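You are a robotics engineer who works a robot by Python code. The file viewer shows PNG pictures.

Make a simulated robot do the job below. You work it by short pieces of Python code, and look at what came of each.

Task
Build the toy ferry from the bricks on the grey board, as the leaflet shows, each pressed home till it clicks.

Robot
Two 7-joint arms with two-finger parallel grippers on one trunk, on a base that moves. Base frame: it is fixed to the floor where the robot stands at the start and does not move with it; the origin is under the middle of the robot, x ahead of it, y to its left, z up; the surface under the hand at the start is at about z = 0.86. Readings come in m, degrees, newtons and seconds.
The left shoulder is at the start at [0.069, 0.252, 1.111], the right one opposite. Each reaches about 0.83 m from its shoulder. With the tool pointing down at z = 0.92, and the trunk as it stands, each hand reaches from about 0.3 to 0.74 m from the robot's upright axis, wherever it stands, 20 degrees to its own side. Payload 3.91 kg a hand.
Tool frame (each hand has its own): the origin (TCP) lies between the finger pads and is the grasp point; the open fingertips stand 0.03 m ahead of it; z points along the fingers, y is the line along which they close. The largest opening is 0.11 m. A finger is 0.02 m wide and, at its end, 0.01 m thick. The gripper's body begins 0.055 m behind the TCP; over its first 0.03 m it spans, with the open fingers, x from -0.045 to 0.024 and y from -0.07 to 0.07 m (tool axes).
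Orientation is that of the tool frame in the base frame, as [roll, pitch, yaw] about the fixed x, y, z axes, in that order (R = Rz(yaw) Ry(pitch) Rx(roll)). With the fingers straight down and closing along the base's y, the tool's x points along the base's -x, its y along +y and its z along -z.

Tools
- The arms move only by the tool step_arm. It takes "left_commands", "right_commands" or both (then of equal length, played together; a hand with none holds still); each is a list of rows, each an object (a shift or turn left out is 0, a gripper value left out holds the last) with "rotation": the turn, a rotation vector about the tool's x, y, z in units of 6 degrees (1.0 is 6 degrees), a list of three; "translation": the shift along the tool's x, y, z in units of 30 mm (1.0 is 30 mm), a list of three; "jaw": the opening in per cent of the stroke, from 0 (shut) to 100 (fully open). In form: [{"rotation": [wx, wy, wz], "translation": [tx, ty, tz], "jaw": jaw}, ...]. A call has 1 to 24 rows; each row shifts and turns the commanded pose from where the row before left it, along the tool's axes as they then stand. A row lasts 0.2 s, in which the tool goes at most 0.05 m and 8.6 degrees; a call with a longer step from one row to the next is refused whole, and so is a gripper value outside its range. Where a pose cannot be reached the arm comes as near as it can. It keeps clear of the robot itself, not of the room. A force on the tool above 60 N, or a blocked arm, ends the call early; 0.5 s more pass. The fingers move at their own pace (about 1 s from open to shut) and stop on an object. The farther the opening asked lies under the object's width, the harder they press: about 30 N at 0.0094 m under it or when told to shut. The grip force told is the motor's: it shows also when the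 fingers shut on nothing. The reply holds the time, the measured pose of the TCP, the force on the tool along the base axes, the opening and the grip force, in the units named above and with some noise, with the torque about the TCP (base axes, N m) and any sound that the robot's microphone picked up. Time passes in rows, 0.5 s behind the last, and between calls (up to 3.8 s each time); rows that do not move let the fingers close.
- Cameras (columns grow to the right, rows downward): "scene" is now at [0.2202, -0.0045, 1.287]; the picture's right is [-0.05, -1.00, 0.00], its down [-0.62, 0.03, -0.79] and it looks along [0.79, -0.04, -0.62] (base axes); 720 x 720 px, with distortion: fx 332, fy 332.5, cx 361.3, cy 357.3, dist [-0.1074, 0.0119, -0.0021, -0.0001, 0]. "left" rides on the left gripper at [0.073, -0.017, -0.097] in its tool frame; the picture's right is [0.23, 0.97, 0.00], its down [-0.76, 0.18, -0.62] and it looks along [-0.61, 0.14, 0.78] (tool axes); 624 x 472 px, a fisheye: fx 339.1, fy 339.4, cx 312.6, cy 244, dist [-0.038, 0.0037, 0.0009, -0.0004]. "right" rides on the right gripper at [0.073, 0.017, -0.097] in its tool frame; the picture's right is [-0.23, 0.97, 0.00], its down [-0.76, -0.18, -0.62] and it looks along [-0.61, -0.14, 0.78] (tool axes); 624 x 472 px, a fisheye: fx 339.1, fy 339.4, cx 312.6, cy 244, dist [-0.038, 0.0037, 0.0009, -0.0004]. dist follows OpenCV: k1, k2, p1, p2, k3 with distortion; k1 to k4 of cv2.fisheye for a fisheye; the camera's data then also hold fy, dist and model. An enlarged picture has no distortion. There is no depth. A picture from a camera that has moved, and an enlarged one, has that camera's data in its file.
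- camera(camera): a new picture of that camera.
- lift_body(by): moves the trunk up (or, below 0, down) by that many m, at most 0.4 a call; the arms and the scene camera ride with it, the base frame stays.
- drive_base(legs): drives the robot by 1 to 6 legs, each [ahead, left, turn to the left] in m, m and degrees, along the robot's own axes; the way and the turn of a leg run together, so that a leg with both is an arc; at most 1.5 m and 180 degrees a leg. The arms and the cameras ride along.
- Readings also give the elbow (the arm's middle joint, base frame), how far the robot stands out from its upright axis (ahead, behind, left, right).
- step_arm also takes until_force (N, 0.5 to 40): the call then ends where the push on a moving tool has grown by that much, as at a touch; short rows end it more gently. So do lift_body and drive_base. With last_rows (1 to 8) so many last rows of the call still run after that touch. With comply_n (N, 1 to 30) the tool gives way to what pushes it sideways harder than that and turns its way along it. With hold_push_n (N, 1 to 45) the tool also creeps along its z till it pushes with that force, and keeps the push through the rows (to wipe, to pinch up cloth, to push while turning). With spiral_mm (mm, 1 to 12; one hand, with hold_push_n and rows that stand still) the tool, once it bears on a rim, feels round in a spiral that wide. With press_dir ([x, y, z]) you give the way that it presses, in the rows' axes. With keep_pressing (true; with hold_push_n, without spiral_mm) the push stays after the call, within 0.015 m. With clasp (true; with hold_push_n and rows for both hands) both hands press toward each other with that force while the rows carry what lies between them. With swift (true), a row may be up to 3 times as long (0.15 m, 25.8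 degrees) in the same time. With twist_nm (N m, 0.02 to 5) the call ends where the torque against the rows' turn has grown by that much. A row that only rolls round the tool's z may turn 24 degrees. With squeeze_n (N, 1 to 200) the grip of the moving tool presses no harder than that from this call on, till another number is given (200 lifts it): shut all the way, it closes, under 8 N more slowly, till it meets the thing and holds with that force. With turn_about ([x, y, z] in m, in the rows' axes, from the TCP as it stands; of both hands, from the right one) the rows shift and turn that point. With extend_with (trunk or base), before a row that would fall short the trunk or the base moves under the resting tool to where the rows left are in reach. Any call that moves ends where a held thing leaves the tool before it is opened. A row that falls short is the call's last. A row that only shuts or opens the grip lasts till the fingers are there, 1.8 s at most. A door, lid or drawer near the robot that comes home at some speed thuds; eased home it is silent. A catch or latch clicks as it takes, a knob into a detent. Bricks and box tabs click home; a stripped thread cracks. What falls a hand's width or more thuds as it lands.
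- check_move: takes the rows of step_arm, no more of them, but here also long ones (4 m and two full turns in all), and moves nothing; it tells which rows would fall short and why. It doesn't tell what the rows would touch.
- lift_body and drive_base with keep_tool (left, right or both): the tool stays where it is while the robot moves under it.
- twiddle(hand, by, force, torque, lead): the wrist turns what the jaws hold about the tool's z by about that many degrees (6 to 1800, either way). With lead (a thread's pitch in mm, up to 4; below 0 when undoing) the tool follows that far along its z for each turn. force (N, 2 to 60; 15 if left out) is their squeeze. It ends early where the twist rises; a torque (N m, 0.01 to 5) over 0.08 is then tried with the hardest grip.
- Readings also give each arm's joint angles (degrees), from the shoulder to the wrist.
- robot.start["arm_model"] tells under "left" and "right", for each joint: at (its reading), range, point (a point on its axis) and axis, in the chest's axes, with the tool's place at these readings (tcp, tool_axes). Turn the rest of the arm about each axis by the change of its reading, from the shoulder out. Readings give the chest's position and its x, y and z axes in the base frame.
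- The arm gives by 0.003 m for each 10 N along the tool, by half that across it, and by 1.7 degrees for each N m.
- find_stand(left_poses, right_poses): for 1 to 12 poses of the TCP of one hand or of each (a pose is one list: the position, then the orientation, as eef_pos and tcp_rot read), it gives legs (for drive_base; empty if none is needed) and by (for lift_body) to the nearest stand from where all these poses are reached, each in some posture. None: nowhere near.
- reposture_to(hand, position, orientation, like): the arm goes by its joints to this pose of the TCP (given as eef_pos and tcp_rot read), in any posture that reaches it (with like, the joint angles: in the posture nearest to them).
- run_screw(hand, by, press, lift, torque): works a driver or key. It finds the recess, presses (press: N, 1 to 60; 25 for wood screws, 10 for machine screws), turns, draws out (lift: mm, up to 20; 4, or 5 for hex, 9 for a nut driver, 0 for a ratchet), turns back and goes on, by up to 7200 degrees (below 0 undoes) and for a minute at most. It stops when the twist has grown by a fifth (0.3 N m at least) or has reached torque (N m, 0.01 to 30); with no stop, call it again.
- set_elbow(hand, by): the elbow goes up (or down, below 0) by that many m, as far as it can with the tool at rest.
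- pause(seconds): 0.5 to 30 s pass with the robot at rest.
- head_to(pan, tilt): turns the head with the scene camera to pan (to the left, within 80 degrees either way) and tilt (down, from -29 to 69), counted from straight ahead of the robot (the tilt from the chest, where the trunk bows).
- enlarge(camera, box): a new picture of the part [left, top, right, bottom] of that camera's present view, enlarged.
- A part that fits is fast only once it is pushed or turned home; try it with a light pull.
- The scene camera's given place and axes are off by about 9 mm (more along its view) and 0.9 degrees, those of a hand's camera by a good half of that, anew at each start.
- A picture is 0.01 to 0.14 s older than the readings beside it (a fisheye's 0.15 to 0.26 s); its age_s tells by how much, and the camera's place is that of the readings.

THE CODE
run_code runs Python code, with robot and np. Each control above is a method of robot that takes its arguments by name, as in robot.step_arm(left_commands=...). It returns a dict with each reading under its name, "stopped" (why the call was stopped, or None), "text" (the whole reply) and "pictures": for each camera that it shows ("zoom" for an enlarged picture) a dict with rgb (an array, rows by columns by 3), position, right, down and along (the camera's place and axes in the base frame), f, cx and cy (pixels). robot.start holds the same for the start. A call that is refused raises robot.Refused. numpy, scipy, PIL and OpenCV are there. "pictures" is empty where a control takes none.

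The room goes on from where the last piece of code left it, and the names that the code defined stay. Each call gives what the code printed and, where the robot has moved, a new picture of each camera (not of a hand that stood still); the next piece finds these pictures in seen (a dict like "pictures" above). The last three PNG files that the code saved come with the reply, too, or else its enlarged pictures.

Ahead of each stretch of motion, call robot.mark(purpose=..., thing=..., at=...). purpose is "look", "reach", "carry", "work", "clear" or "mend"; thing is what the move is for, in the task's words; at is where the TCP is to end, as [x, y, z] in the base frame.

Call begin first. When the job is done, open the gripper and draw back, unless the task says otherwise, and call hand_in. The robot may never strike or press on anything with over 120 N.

Request:
begin()

```text
The code runs in /workdir/runs/start0.
clock: 0.0
left_eef_pos: [0.4597, 0.1619, 1.1951]
left_tcp_rot: [-179.9, -0.1, -179.9]
left_ft_force: [0.3, -0.8, -0.6]
left_moment: [0.0, -0.02, -0.01]
left_grip_width: 0.11
left_grasp_force: 0.0
left_joint angles: [143.8, 32.3, -75.7, 92.6, -65.5, 115.2, -111.5]
left_elbow: [0.3321, 0.4052, 1.2435]
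right_eef_pos: [0.3997, -0.1636, 1.1643]
right_tcp_rot: [180.0, 0.0, -180.0]
right_ft_force: [1.0, 0.6, 0.0]
right_moment: [-0.01, 0.0, -0.02]
right_grip_width: 0.1099
right_grasp_force: 0.1
right_joint angles: [145.7, 38.9, -78.0, 109.2, -59.4, 108.7, -102.2]
right_elbow: [0.3158, -0.4413, 1.2413]
trunk travel left (down, up): [-0.375, 0.139]
robot x, y, heading: [0.0018, 0.0011, -0.1]
stands out: [0.508, 0.3, 0.479, 0.506]
chest position: [0.0517, -0.0001, 1.1207]
chest axes: [[0.8749, 0.0, -0.4843], [0.0, 1.0, 0.0], [0.4843, 0.0, 0.8749]]
head pan, tilt: [-2.7, 38.0]
at 0 s; pictures: scene, right, left
```

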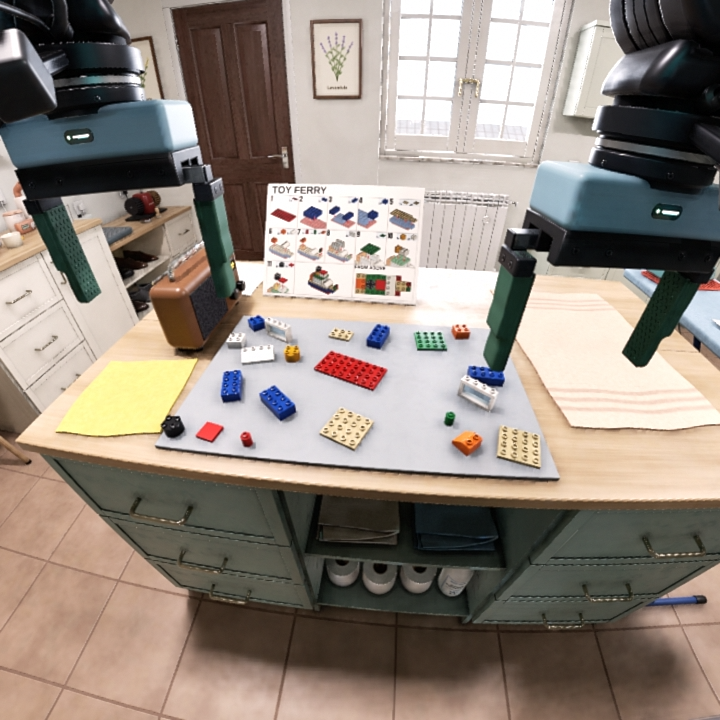

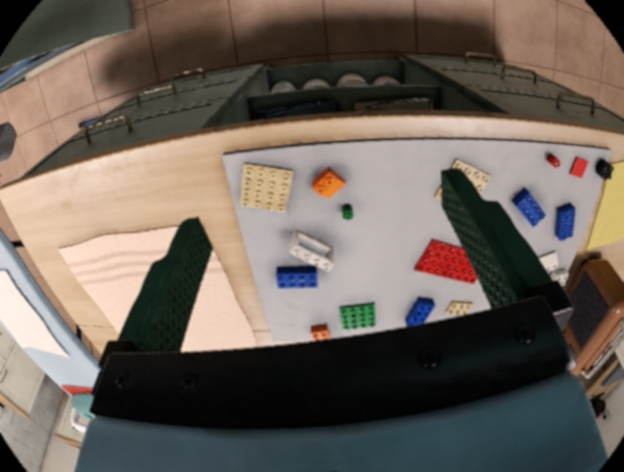

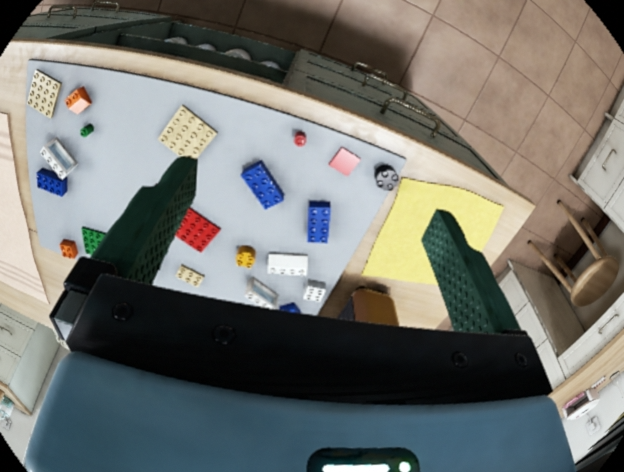

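```python
from PIL import Image
import cv2, json
def save(p, name):
    Image.fromarray(np.asarray(p['rgb']).astype(np.uint8)).save(name)
r=robot.enlarge(camera='scene', box=[255,170,435,320])
z=r['pictures']['zoom']; print(z['rgb'].shape, {k:v for k,v in z.items() if k!='rgb'})
save(z,'leaf.png')
print(robot.start.keys())
print(robot.start['arm_model'])
```

```text
(720, 720, 3) {'position': array([ 0.2202, -0.0045,  1.287 ]), 'right': array([-0.0467, -0.9989,  0.    ]), 'down': array([-0.6156,  0.0288, -0.7875]), 'along': array([ 0.7867, -0.0368, -0.6163]), 'f': 1272.9, 'cx': 426.3, 'cy': 805.8, 'age_s': 0.028}
dict_keys(['stopped', 'text', 'clock', 'left_eef_pos', 'left_tcp_rot', 'left_ft_force', 'left_moment', 'left_grip_width', 'left_grasp_force', 'left_joint angles', 'left_elbow', 'right_eef_pos', 'right_tcp_rot', 'right_ft_force', 'right_moment', 'right_grip_width', 'right_grasp_force', 'right_joint angles', 'right_elbow', 'trunk travel left (down, up)', 'robot x, y, heading', 'stands out', 'chest position', 'chest axes', 'head pan, tilt', 'pictures', 'arm_model'])
{'left': {'at': [143.83, 32.35, -75.7, 92.57, -65.53, 115.16, -111.46], 'range': [[-66.0, 170.0], [-23.0, 147.0], [-147.0, 147.0], [2.0, 144.0], [-164.0, 164.0], [-115.0, 115.0], [-172.0, 172.0]], 'point': [[0.02, 0.182, 0.0], [0.02, 0.252, 0.0], [0.0698, 0.3054, 0.0681], [0.1891, 0.4055, 0.2439], [0.2125, 0.3377, 0.3175], [0.2301, 0.1618, 0.4289], [0.2567, 0.1618, 0.3808]], 'axis': [[0.0, -1.0, 0.0], [-0.8073, 0.0, 0.5902], [-0.4986, -0.5351, -0.682], [0.8602, -0.2087, -0.4652], [-0.0841, 0.8418, -0.5332], [0.8141, 0.3666, 0.4504], [-0.4843, 0.0007, 0.8749]], 'slides': [False, False, False, False, False, False, False], 'tcp': [0.3221, 0.1617, 0.2627], 'tool_axes': [[-0.8749, -0.0009, -0.4843], [-0.0004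, 1.0, -0.001], [0.4843, -0.0007, -0.8749]]}, 'right': {'at': [145.65, 38.86, -77.96, 109.22, -59.39, 108.73, -102.2], 'range': [[-66.0, 170.0], [-23.0, 147.0], [-147.0, 147.0], [2.0, 144.0], [-164.0, 164.0], [-115.0, 115.0], [-172.0, 172.0]], 'point': [[0.02, -0.182, 0.0], [0.02, -0.252, 0.0], [0.0639, -0.3146, 0.0642], [0.1714, -0.438, 0.2327], [0.1875, -0.3572, 0.2942], [0.1916, -0.1639, 0.3732], [0.2183, -0.1639, 0.325]], 'axis': [[0.0, -1.0, 0.0], [0.8256, 0.0, -0.5642], [0.4393, -0.6274, 0.6429], [-0.8813, -0.1624, 0.4437], [0.0196, 0.9256, 0.3779], [-0.8551, 0.2114, -0.4734], [0.4844, 0.0, -0.8749]], 'slides': [False, False, False, False, False, False, False], 'tcp': [0.2837, -0.1638, 0.2069], 'tool_axes': [[-0.8749, 0.0001, -0.4844], [0.0001, 1.0, 0.0001], [0.4844, 0.0, -0.8749]]}}
at 0 s; pictures: leaf.png
```

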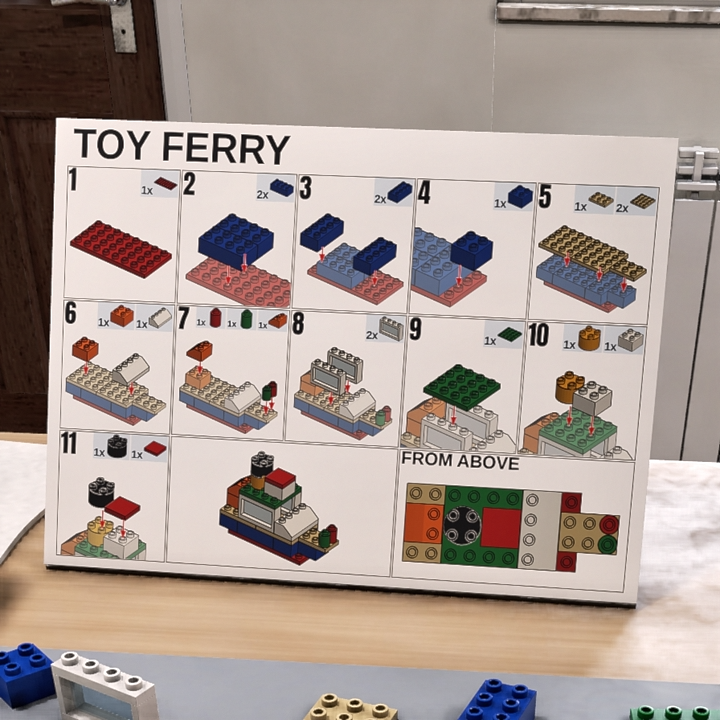

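```python
def zoom(cam, box, name=None):
    r=robot.enlarge(camera=cam, box=box)
    z=r['pictures']['zoom']
    if name: save(z,name)
    return z
zoom('scene',[266,192,330,238],'a.png')
zoom('scene',[322,192,386,238],'b.png')
zoom('scene',[362,192,426,238],'c.png')
```

```text
at 0 s; pictures: a.png, b.png, c.png
```

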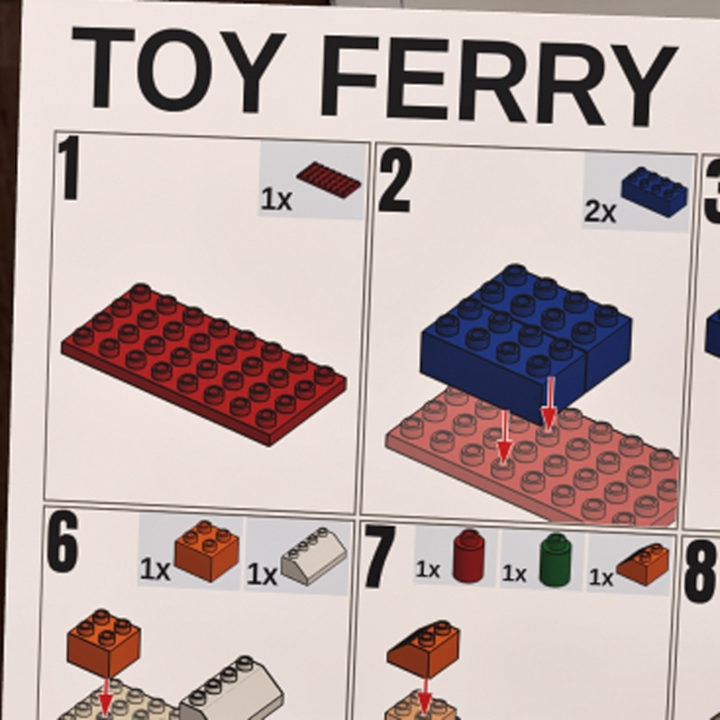

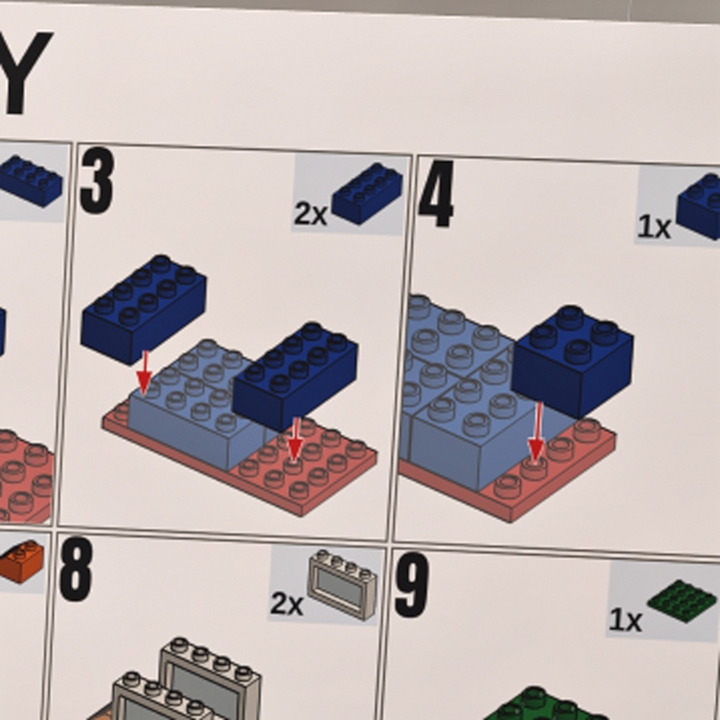

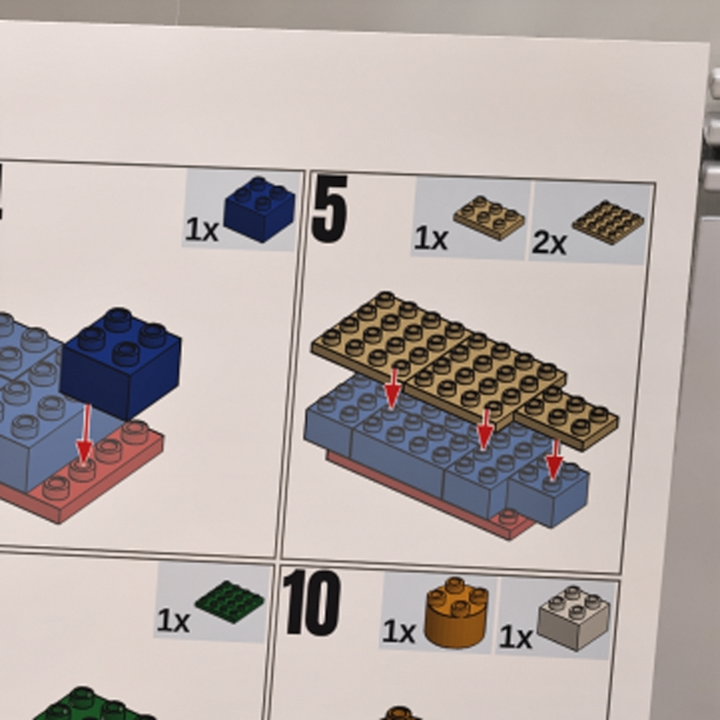

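```python
zoom('scene',[264,228,328,270],'a.png')
zoom('scene',[320,228,384,270],'b.png')
zoom('scene',[358,228,422,270],'c.png')
```

```text
at 0 s; pictures: a.png, b.png, c.png
```

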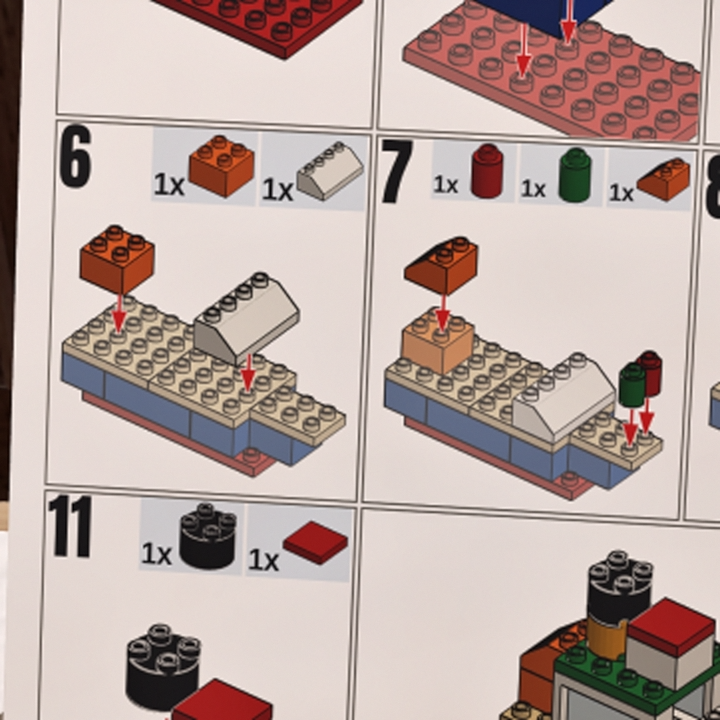

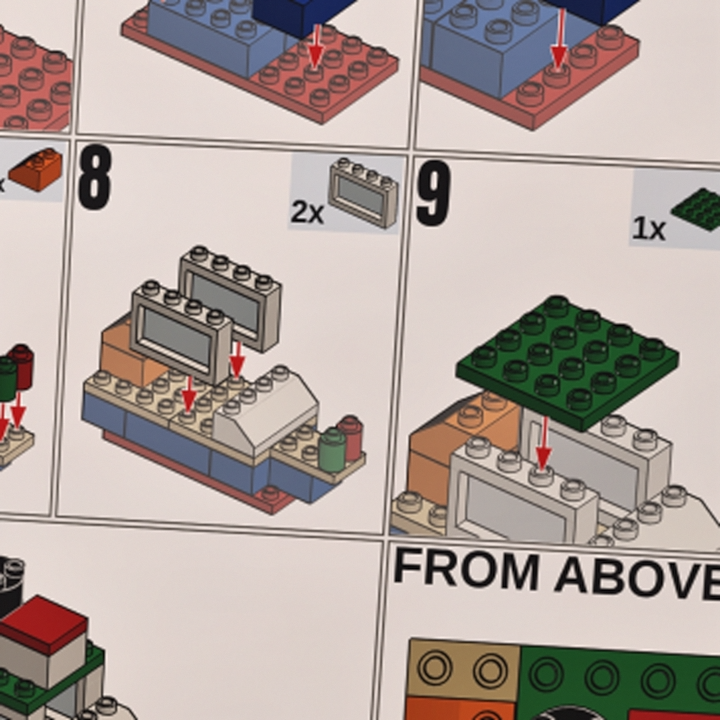

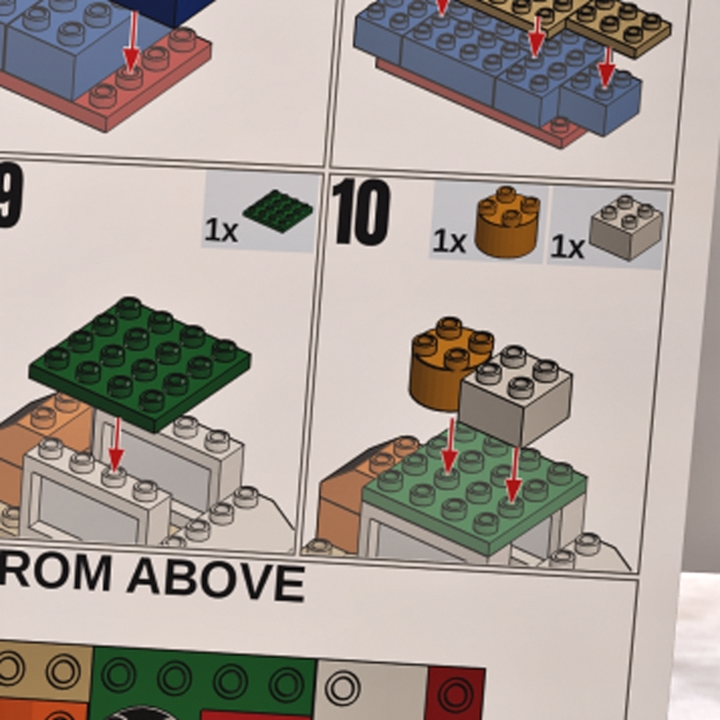

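```python
zoom('scene',[260,256,304,300],'a.png')
zoom('scene',[298,256,346,304],'b.png')
zoom('scene',[350,256,418,310],'c.png')
```

```text
at 0 s; pictures: a.png, b.png, c.png
```

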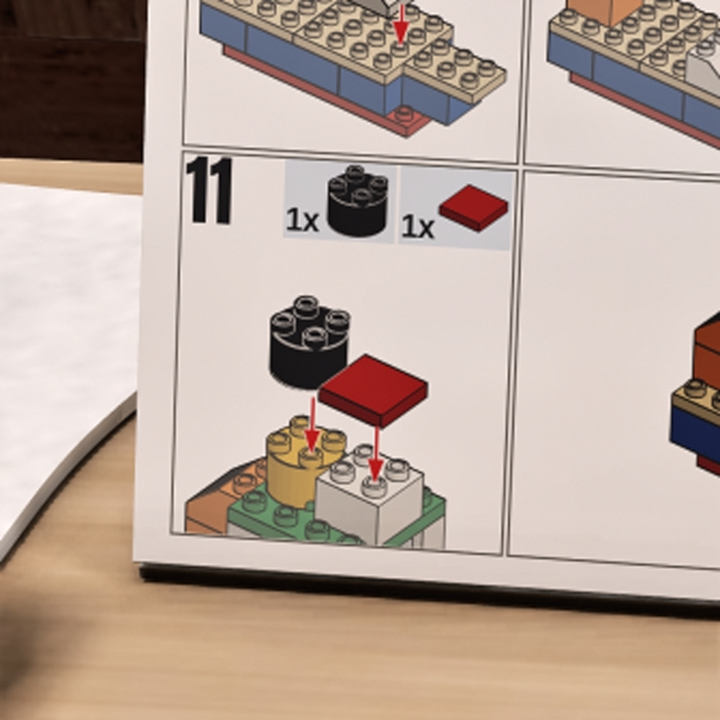

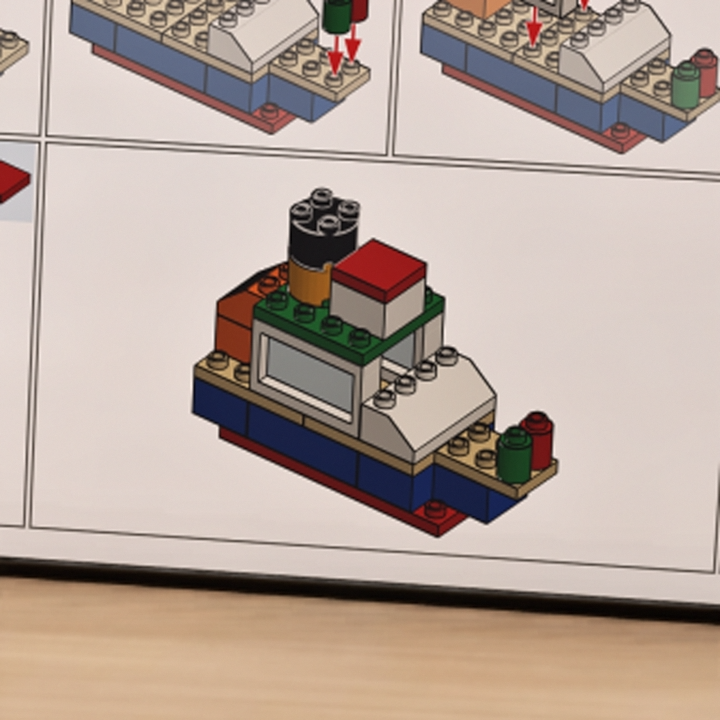

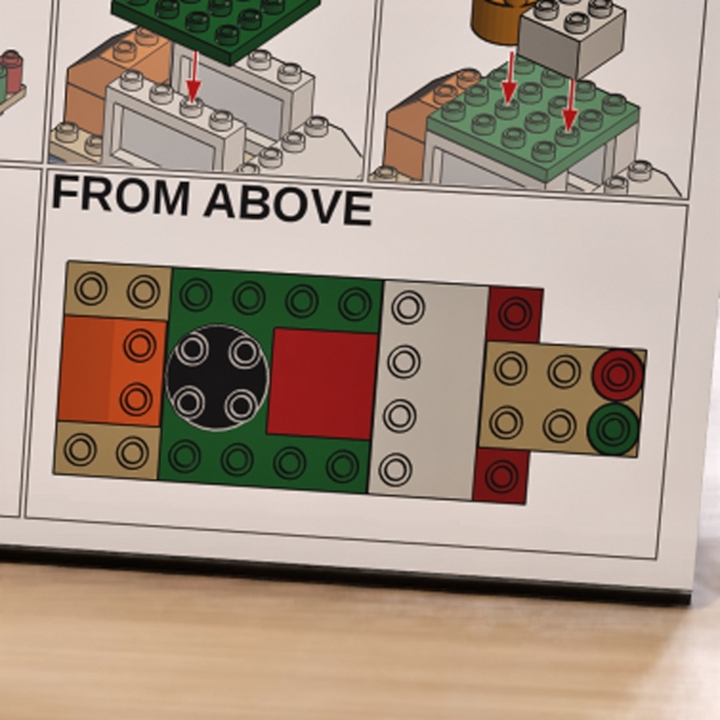

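```python
Z={}
Z['all']=zoom('scene',[150,290,570,490],'a.png')
Z['l']=zoom('scene',[150,300,320,470],'b.png')
Z['r']=zoom('scene',[400,310,570,480],'c.png')
```

```text
at 0 s; pictures: a.png, b.png, c.png
```

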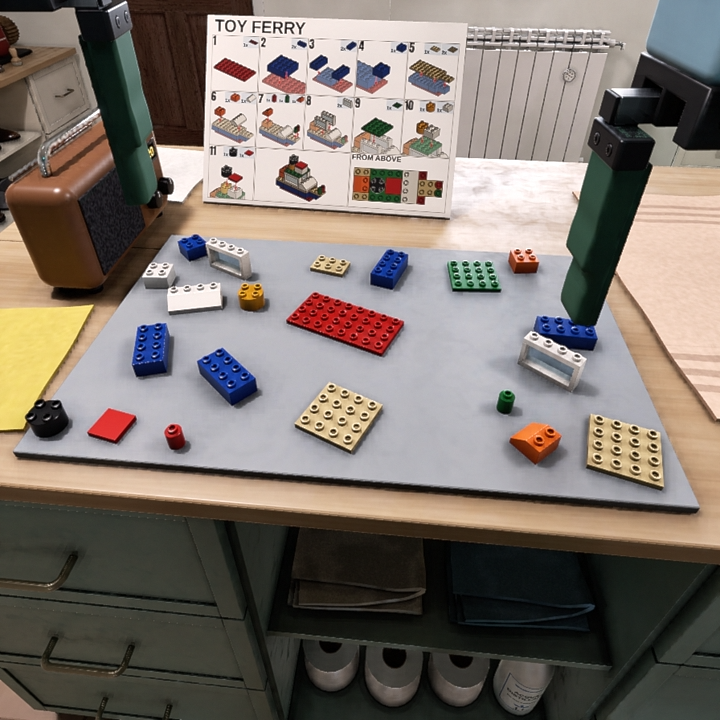

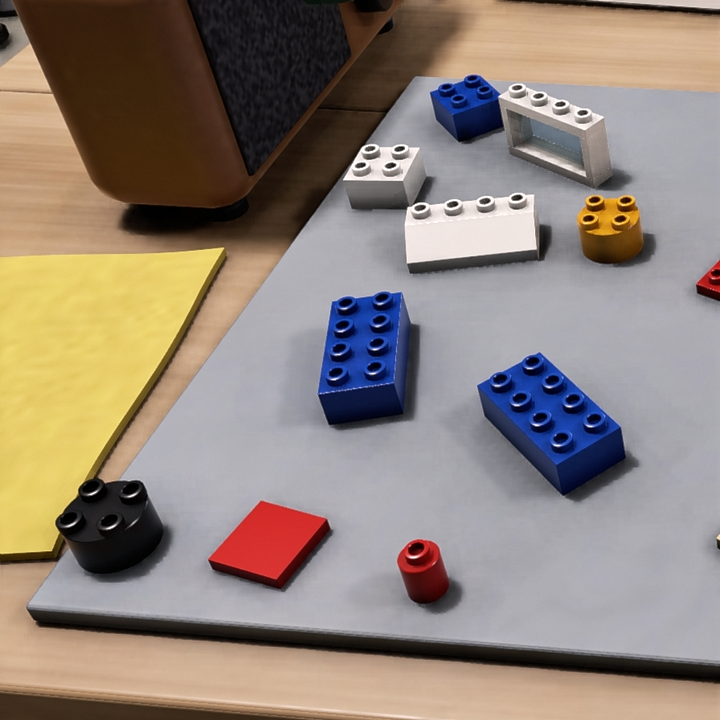

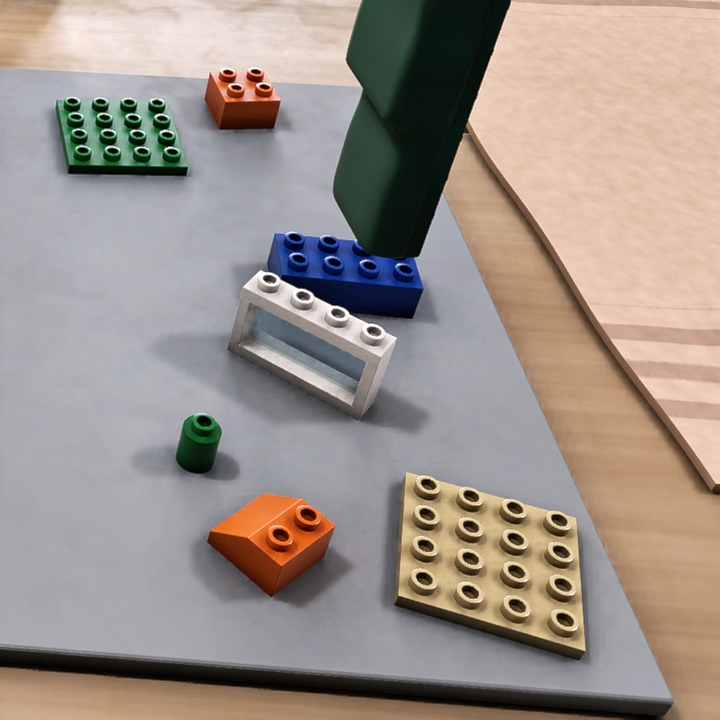

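```python
def ray(z,u,v):
    d=np.array(z['right'])*(u-z['cx'])/z['f']+np.array(z['down'])*(v-z['cy'])/z['f']+np.array(z['along'])
    return np.array(z['position']), d/np.linalg.norm(d)
def onz(z,u,v,h):
    o,d=ray(z,u,v); return o+d*(h-o[2])/d[2]
pts={'b_nl':(14,453),'b_nr':(699,508),'b_fl':(173,236),'b_fr':(600,258),'red0':(287,320),'red1':(316,292),'red2':(405,320),'red3':(383,351),'tableedgeL':(0,485),'tableedgeR':(719,547)}
for k,(u,v) in pts.items(): print(k,onz(Z['all'],u,v,0.86).round(4))
zl=zoom('left',[170,120,400,320],'a.png'); print({k:v for k,v in zl.items() if k!='rgb'}, zl['rgb'].shape)
zr=zoom('right',[230,140,500,350],'b.png'); print({k:v for k,v in zr.items() if k!='rgb'}, zr['rgb'].shape)
print({k:v for k,v in robot.start['pictures']['left'].items() if k!='rgb'})
print({k:v for k,v in robot.start['pictures']['scene'].items() if k!='rgb'})
zm=zoom('scene',[300,310,460,460],'c.png')
print(robot.enlarge(camera='left',box=[170,120,400,320])['text'])
```

```text
b_nl [0.547  0.3136 0.86  ]
b_nr [ 0.4607 -0.3097  0.86  ]
b_fl [0.9452 0.2551 0.86  ]
b_fr [ 0.8535 -0.3812  0.86  ]
red0 [0.7336 0.0656 0.86  ]
red1 [0.7902 0.0306 0.86  ]
red2 [ 0.7267 -0.0817  0.86  ]
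red3 [ 0.6719 -0.0499  0.86  ]
tableedgeL [0.5123 0.3101 0.86  ]
tableedgeR [ 0.4261 -0.3072  0.86  ]
{'position': array([0.3876, 0.1456, 1.2907]), 'right': array([-0.2293,  0.9733, -0.0012]), 'down': array([0.7616, 0.1802, 0.6225]), 'along': array([ 0.6061,  0.1418, -0.7826]), 'f': 825.4, 'cx': 393.7, 'cy': 381.9, 'age_s': 0.166} (624, 624, 3)
{'position': array([ 0.3278, -0.1469,  1.2607]), 'right': array([2.240e-01, 9.746e-01, 1.000e-04]), 'down': array([ 0.7608, -0.1749,  0.6249]), 'along': array([ 0.6091, -0.14  , -0.7806]), 'f': 683.7, 'cx': 176.7, 'cy': 309.2, 'age_s': 0.234} (624, 624, 3)
{'position': array([0.3876, 0.1456, 1.2907]), 'right': array([-0.2293,  0.9733, -0.0012]), 'down': array([0.7616, 0.1802, 0.6225]), 'along': array([ 0.6061,  0.1418, -0.7826]), 'f': 339.1, 'cx': 312.6, 'cy': 244.0, 'fy': 339.4, 'dist': array([-0.038 ,  0.0037,  0.0009, -0.0004]), 'model': 'fisheye', 'age_s': 0.166}
{'position': array([ 0.2202, -0.0045,  1.287 ]), 'right': array([-0.0467, -0.9989,  0.    ]), 'down': array([-0.6156,  0.0288, -0.7875]), 'along': array([ 0.7867, -0.0368, -0.6163]), 'f': 332.0, 'cx': 361.3, 'cy': 357.3, 'fy': 332.5, 'dist': array([-1.074e-01,  1.190e-02, -2.100e-03, -1.000e-04,  0.000e+00]), 'model': 'radial', 'age_s': 0.028}
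2.43 times; it has an f, cx and cy of its own
at 0 s; pictures: a.png, b.png, c.png
```

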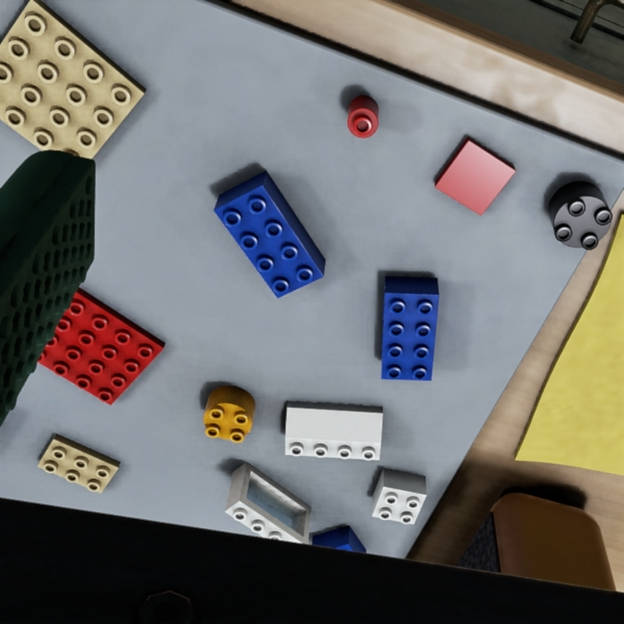

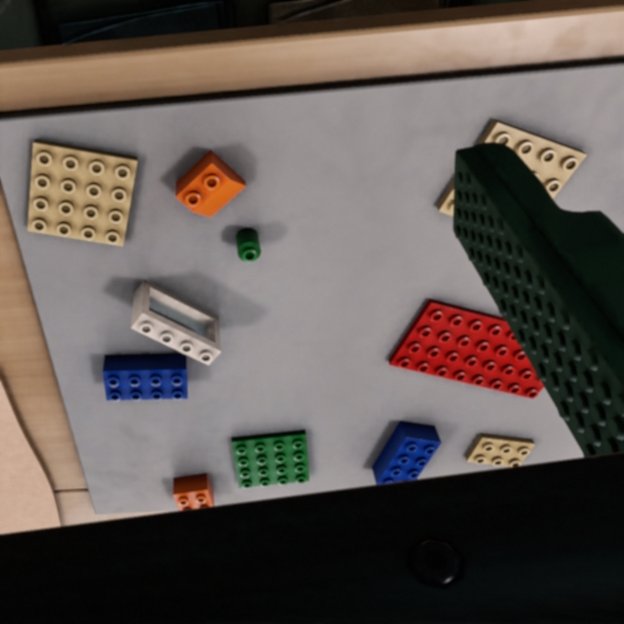

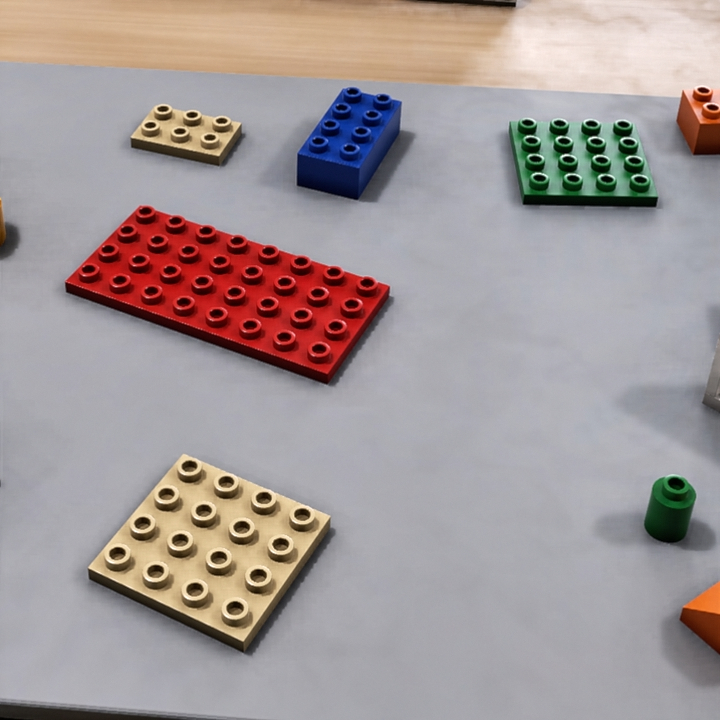

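```python
zoom('scene',[300,335,400,405],'a.png')
zoom('scene',[215,305,310,375],'b.png')
zoom('left',[230,150,340,260],'c.png')
rough={'blueA':(152,340,.879),'blueB':(227,367,.879),'blue22':(192,243,.879),'winL':(229,247,.898),'white22':(159,269,.879),'slopeW':(194,290,.879),'yellow':(251,290,.879),'black':(46,412,.879),'tile':(113,423,.866),'cylR':(174,430,.879),'tanA':(339,414,.866),'tan23':(330,264,.866),'blueC':(390,263,.879),'green':(474,274,.866),'orange':(523,256,.879),'blueD':(566,326,.879),'winR':(553,347,.898),'cylG':(507,395,.879),'slopeO':(537,437,.879),'tanB':(625,449,.866),'red':(346,321,.866)}
R0={k:onz(Z['all'],*v) for k,v in rough.items()}
for k,v in R0.items(): print(k,v.round(3))
L=[[*R0[k][:2],0.895,180,0,180] for k in ['blue22','winL','black','red','tan23']]
Rr=[[*R0[k][:2],0.895,180,0,180] for k in ['blueC','green','orange','tanB','red']]
print(robot.find_stand(left_poses=L,right_poses=Rr)['text'])
```

```text
blueA [0.682 0.214 0.879]
blueB [0.635 0.122 0.879]
blue22 [0.892 0.211 0.879]
winL [0.848 0.149 0.898]
white22 [0.827 0.242 0.879]
slopeW [0.776 0.185 0.879]
yellow [0.773 0.112 0.879]
black [0.58  0.29  0.879]
tile [0.574 0.227 0.866]
cylR [0.552 0.159 0.879]
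tanA [0.575 0.002 0.866]
tan23 [0.847 0.012 0.866]
blueC [ 0.827 -0.071  0.879]
green [ 0.813 -0.186  0.866]
orange [ 0.835 -0.259  0.879]
blueD [ 0.684 -0.266  0.879]
winR [ 0.629 -0.228  0.898]
cylG [ 0.581 -0.169  0.879]
slopeO [ 0.528 -0.183  0.879]
tanB [ 0.52  -0.268  0.866]
red [ 0.721 -0.008  0.866]
legs: None
by: None
at 0 s; pictures: scene, a.png, b.png, c.png
```

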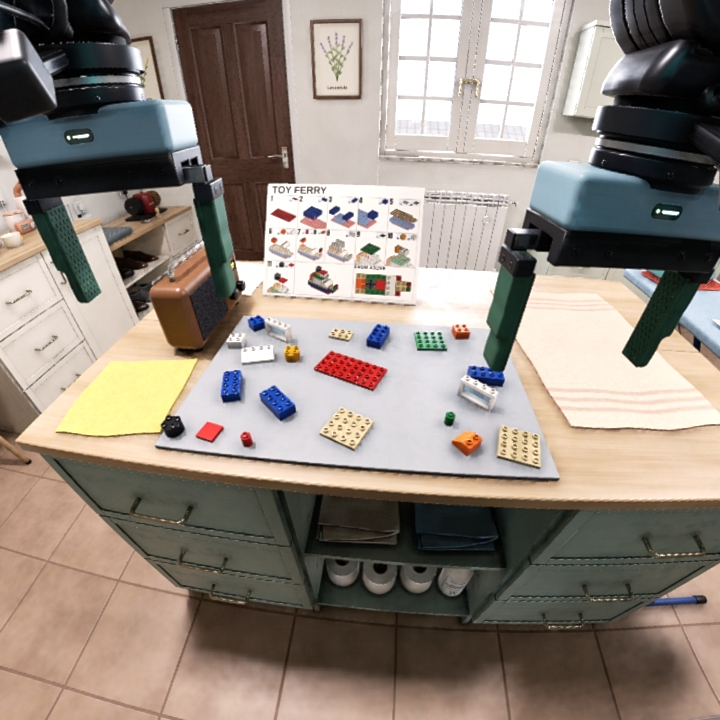

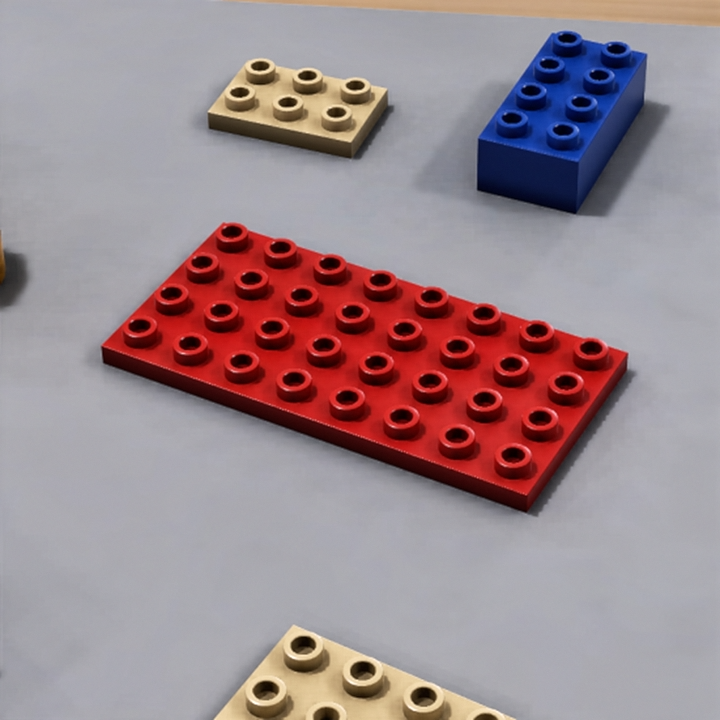

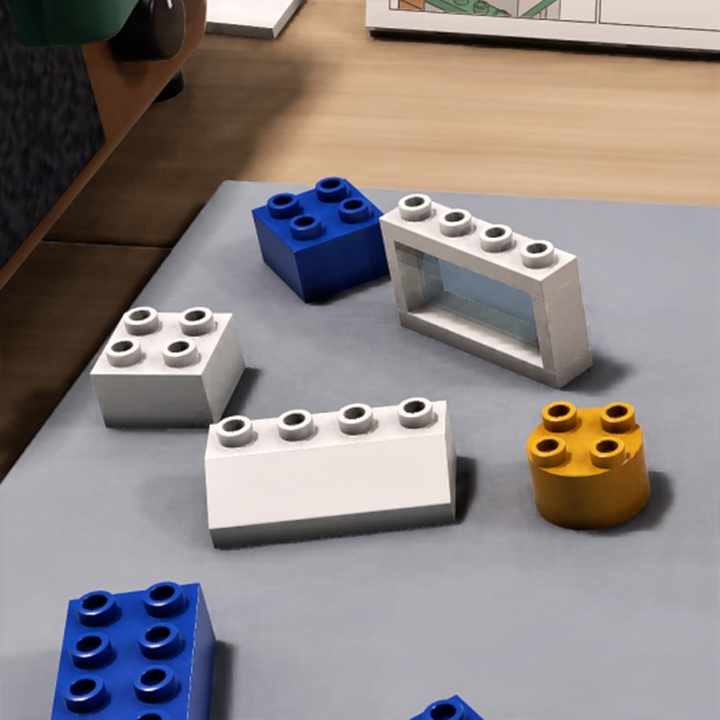

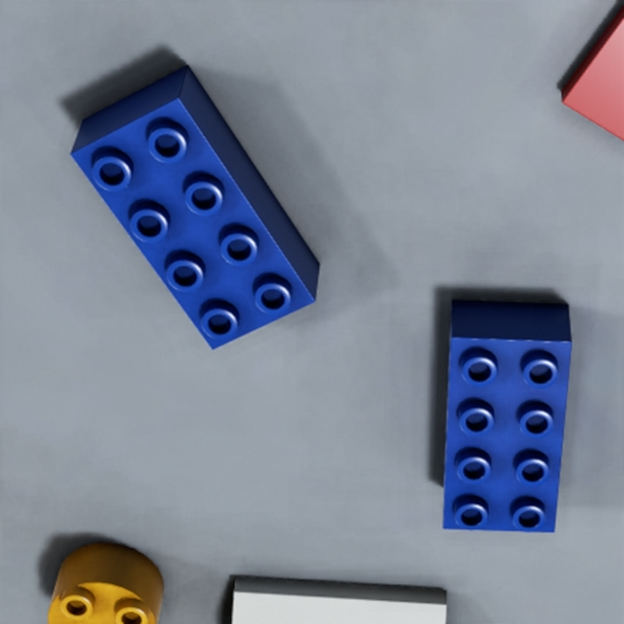

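```python
for k in ['blue22','winL','white22','red','tan23','black']:
    r=robot.find_stand(left_poses=[[*R0[k][:2],0.895,180,0,180]]); print('L',k,r['text'].replace('\n',' | '))
for k in ['blueC','green','orange','tanB','red','tan23']:
    r=robot.find_stand(right_poses=[[*R0[k][:2],0.895,180,0,180]]); print('R',k,r['text'].replace('\n',' | '))
```

```text
L blue22 legs: [[0.15, 0.0, 0.0], [0.0, 0.0, -60.0]] | by: 0.0
L winL legs: [[0.15, 0.0, 0.0], [0.0, 0.0, -30.0]] | by: 0.0
L white22 legs: [[0.15, 0.0, 0.0], [0.0, 0.0, -30.0]] | by: 0.0
L red legs: [[0.15, -0.15, 0.0]] | by: 0.0
L tan23 legs: [[0.15, -0.15, 0.0], [0.0, 0.0, -30.0]] | by: 0.0
L black legs: [] | by: 0.0
R blueC legs: [[0.15, 0.0, 0.0], [0.0, 0.0, 30.0]] | by: 0.0
R green legs: [[0.15, 0.0, 0.0], [0.0, 0.0, 30.0]] | by: 0.0
R orange legs: [[0.15, 0.0, 0.0], [0.0, 0.0, 30.0]] | by: 0.0
R tanB legs: [] | by: 0.0
R red legs: [[0.15, 0.15, 0.0]] | by: 0.0
R tan23 legs: [[0.15, 0.15, 0.0], [0.0, 0.0, 30.0]] | by: 0.0
at 0 s; pictures: scene
```

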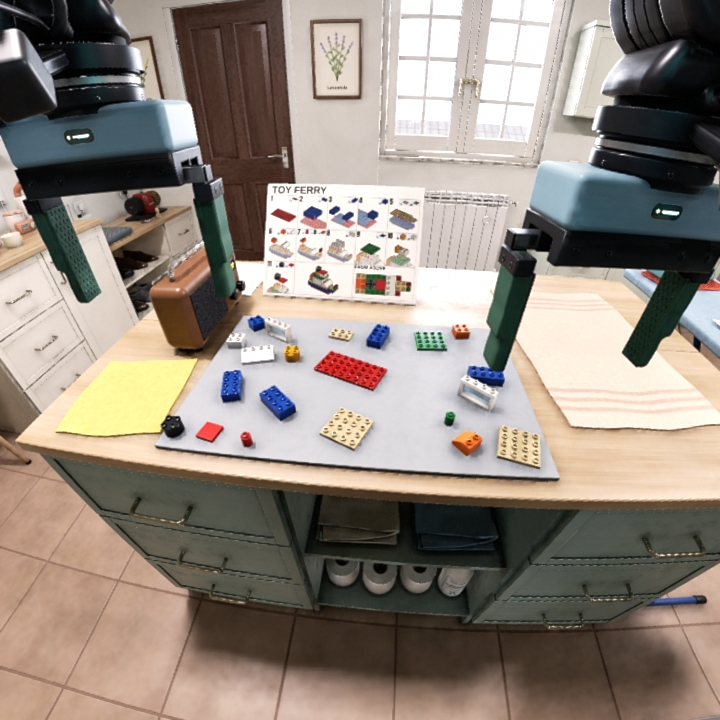

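```python
from scipy.spatial.transform import Rotation as Rot
from scipy.optimize import least_squares
AM=robot.start['arm_model']
def fk_chest(hand,q):
    m=AM[hand]; R=np.eye(3); t=np.zeros(3); pts=[]
    for i in range(7):
        a=np.array(m['axis'][i]); a/=np.linalg.norm(a); p=np.array(m['point'][i])
        pts.append(R@p+t)
        Ri=Rot.from_rotvec(a*np.radians(q[i]-m['at'][i])).as_matrix()
        t=R@(p-Ri@p)+t; R=R@Ri
    return R@np.array(m['tcp'])+t, R@np.array(m['tool_axes']).T, pts
s=robot.start
CA=np.array(s['chest axes']).T; CP=np.array(s['chest position'])
p,Rm,pts=fk_chest('left',s['left_joint angles']); print(CA@p+CP, (CA@Rm).round(3)); print([(CA@x+CP).round(3) for x in pts])
p,Rm,pts=fk_chest('right',s['right_joint angles']); print(CA@p+CP, (CA@Rm).round(3)); print([(CA@x+CP).round(3) for x in pts])
zf=zoom('scene',[150,440,640,720],'a.png')
def scene_ray(p,u,v):
    K=np.array([[p['f'],0,p['cx']],[0,p['fy'],p['cy']],[0,0,1]])
    x=cv2.undistortPoints(np.array([[[u,v]]],float),K,np.array(p['dist']))[0,0]
    d=p['right']*x[0]+p['down']*x[1]+p['along']; return p['position'],d/np.linalg.norm(d)
P=s['pictures']['scene']
for uv in [(200,597),(312,610),(470,625),(600,628)]:
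    o,d=scene_ray(P,*uv); print(uv,[ (o+d*(h-o[2])/d[2]).round(3) for h in (0,0.1)])
```

```text
[0.46047072 0.16130918 1.19425157] [[-1.     0.001 -0.001]
 [ 0.001  1.     0.   ]
 [ 0.001  0.    -1.   ]]
[array([0.069, 0.182, 1.111]), array([0.069, 0.252, 1.111]), array([0.146, 0.305, 1.146]), array([0.335, 0.405, 1.242]), array([0.392, 0.337, 1.295]), array([0.461, 0.161, 1.384]), array([0.461, 0.161, 1.329])]
[ 0.40028951 -0.164097    1.16449812] [[-1.     0.001  0.001]
 [ 0.001  1.     0.   ]
 [-0.001  0.001 -1.   ]]
[array([ 0.069, -0.182,  1.111]), array([ 0.069, -0.252,  1.111]), array([ 0.139, -0.315,  1.146]), array([ 0.314, -0.438,  1.241]), array([ 0.358, -0.358,  1.287]), array([ 0.4  , -0.164,  1.355]), array([ 0.4  , -0.164,  1.299])]
(200, 597) [array([0.553, 0.534, 0.   ]), array([0.527, 0.492, 0.1  ])]
(312, 610) [array([0.514, 0.145, 0.   ]), array([0.491, 0.133, 0.1  ])]
(470, 625) [array([ 0.437, -0.368,  0.   ]), array([ 0.421, -0.34 ,  0.1  ])]
(600, 628) [array([ 0.367, -0.804,  0.   ]), array([ 0.356, -0.742,  0.1  ])]
at 0 s; pictures: a.png
```

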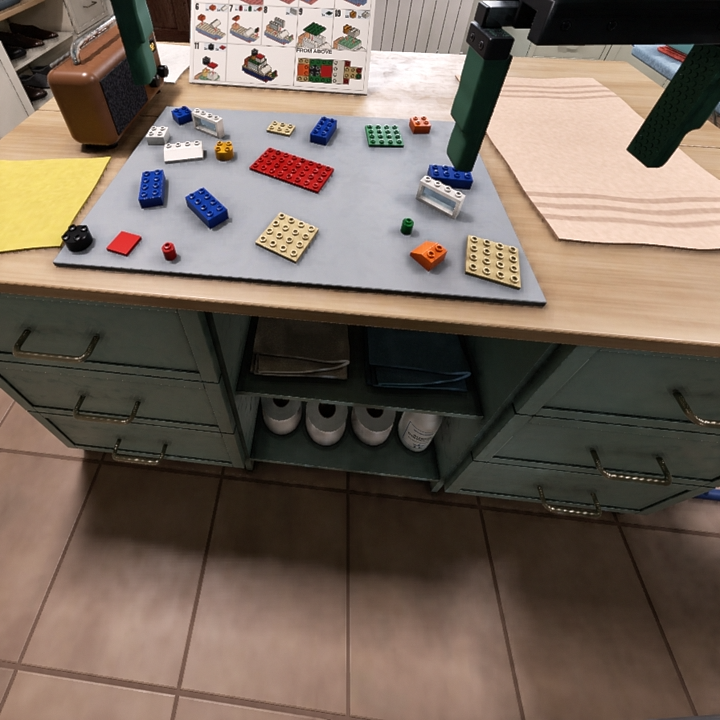

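```python
zb=zoom('scene',[400,620,720,720],'a.png')
zb2=zoom('scene',[0,620,320,720],'b.png')
for uv in [(360,719),(200,719),(520,719),(640,719),(719,719),(0,719)]:
    o,d=scene_ray(P,*uv); print(uv,[ (o+d*(h-o[2])/d[2]).round(3) for h in (0,0.3)])
print(onz(zf,700,716,0.0),onz(zf,700,716,0.3))
for uv in [(5,290),(240,317),(550,343),(715,360)]: print(onz(zf,*uv,0.82).round(3))
for uv in [(5,272),(240,298),(550,328),(715,342)]: print(onz(zf,*uv,0.852).round(3))
```

```text
(360, 719) [array([ 0.218, -0.001,  0.   ]), array([ 0.218, -0.002,  0.3  ])]
(200, 719) [array([0.216, 0.454, 0.   ]), array([0.217, 0.347, 0.3  ])]
(520, 719) [array([ 0.174, -0.453,  0.   ]), array([ 0.185, -0.349,  0.3  ])]
(640, 719) [array([ 0.119, -0.808,  0.   ]), array([ 0.143, -0.621,  0.3  ])]
(719, 719) [array([ 0.091, -1.045,  0.   ]), array([ 0.121, -0.802,  0.3  ])]
(0, 719) [array([0.189, 1.053, 0.   ]), array([0.196, 0.806, 0.3  ])]
[ 1.00026604e-01 -7.51794077e-01 -2.22044605e-16] [ 0.12803905 -0.57759965  0.3       ]
[0.536 0.389 0.82 ]
[0.482 0.066 0.82 ]
[ 0.431 -0.314  0.82 ]
[ 0.403 -0.497  0.82 ]
[0.542 0.377 0.852]
[0.489 0.063 0.852]
[ 0.434 -0.302  0.852]
[ 0.409 -0.481  0.852]
at 0 s; pictures: a.png, b.png
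```

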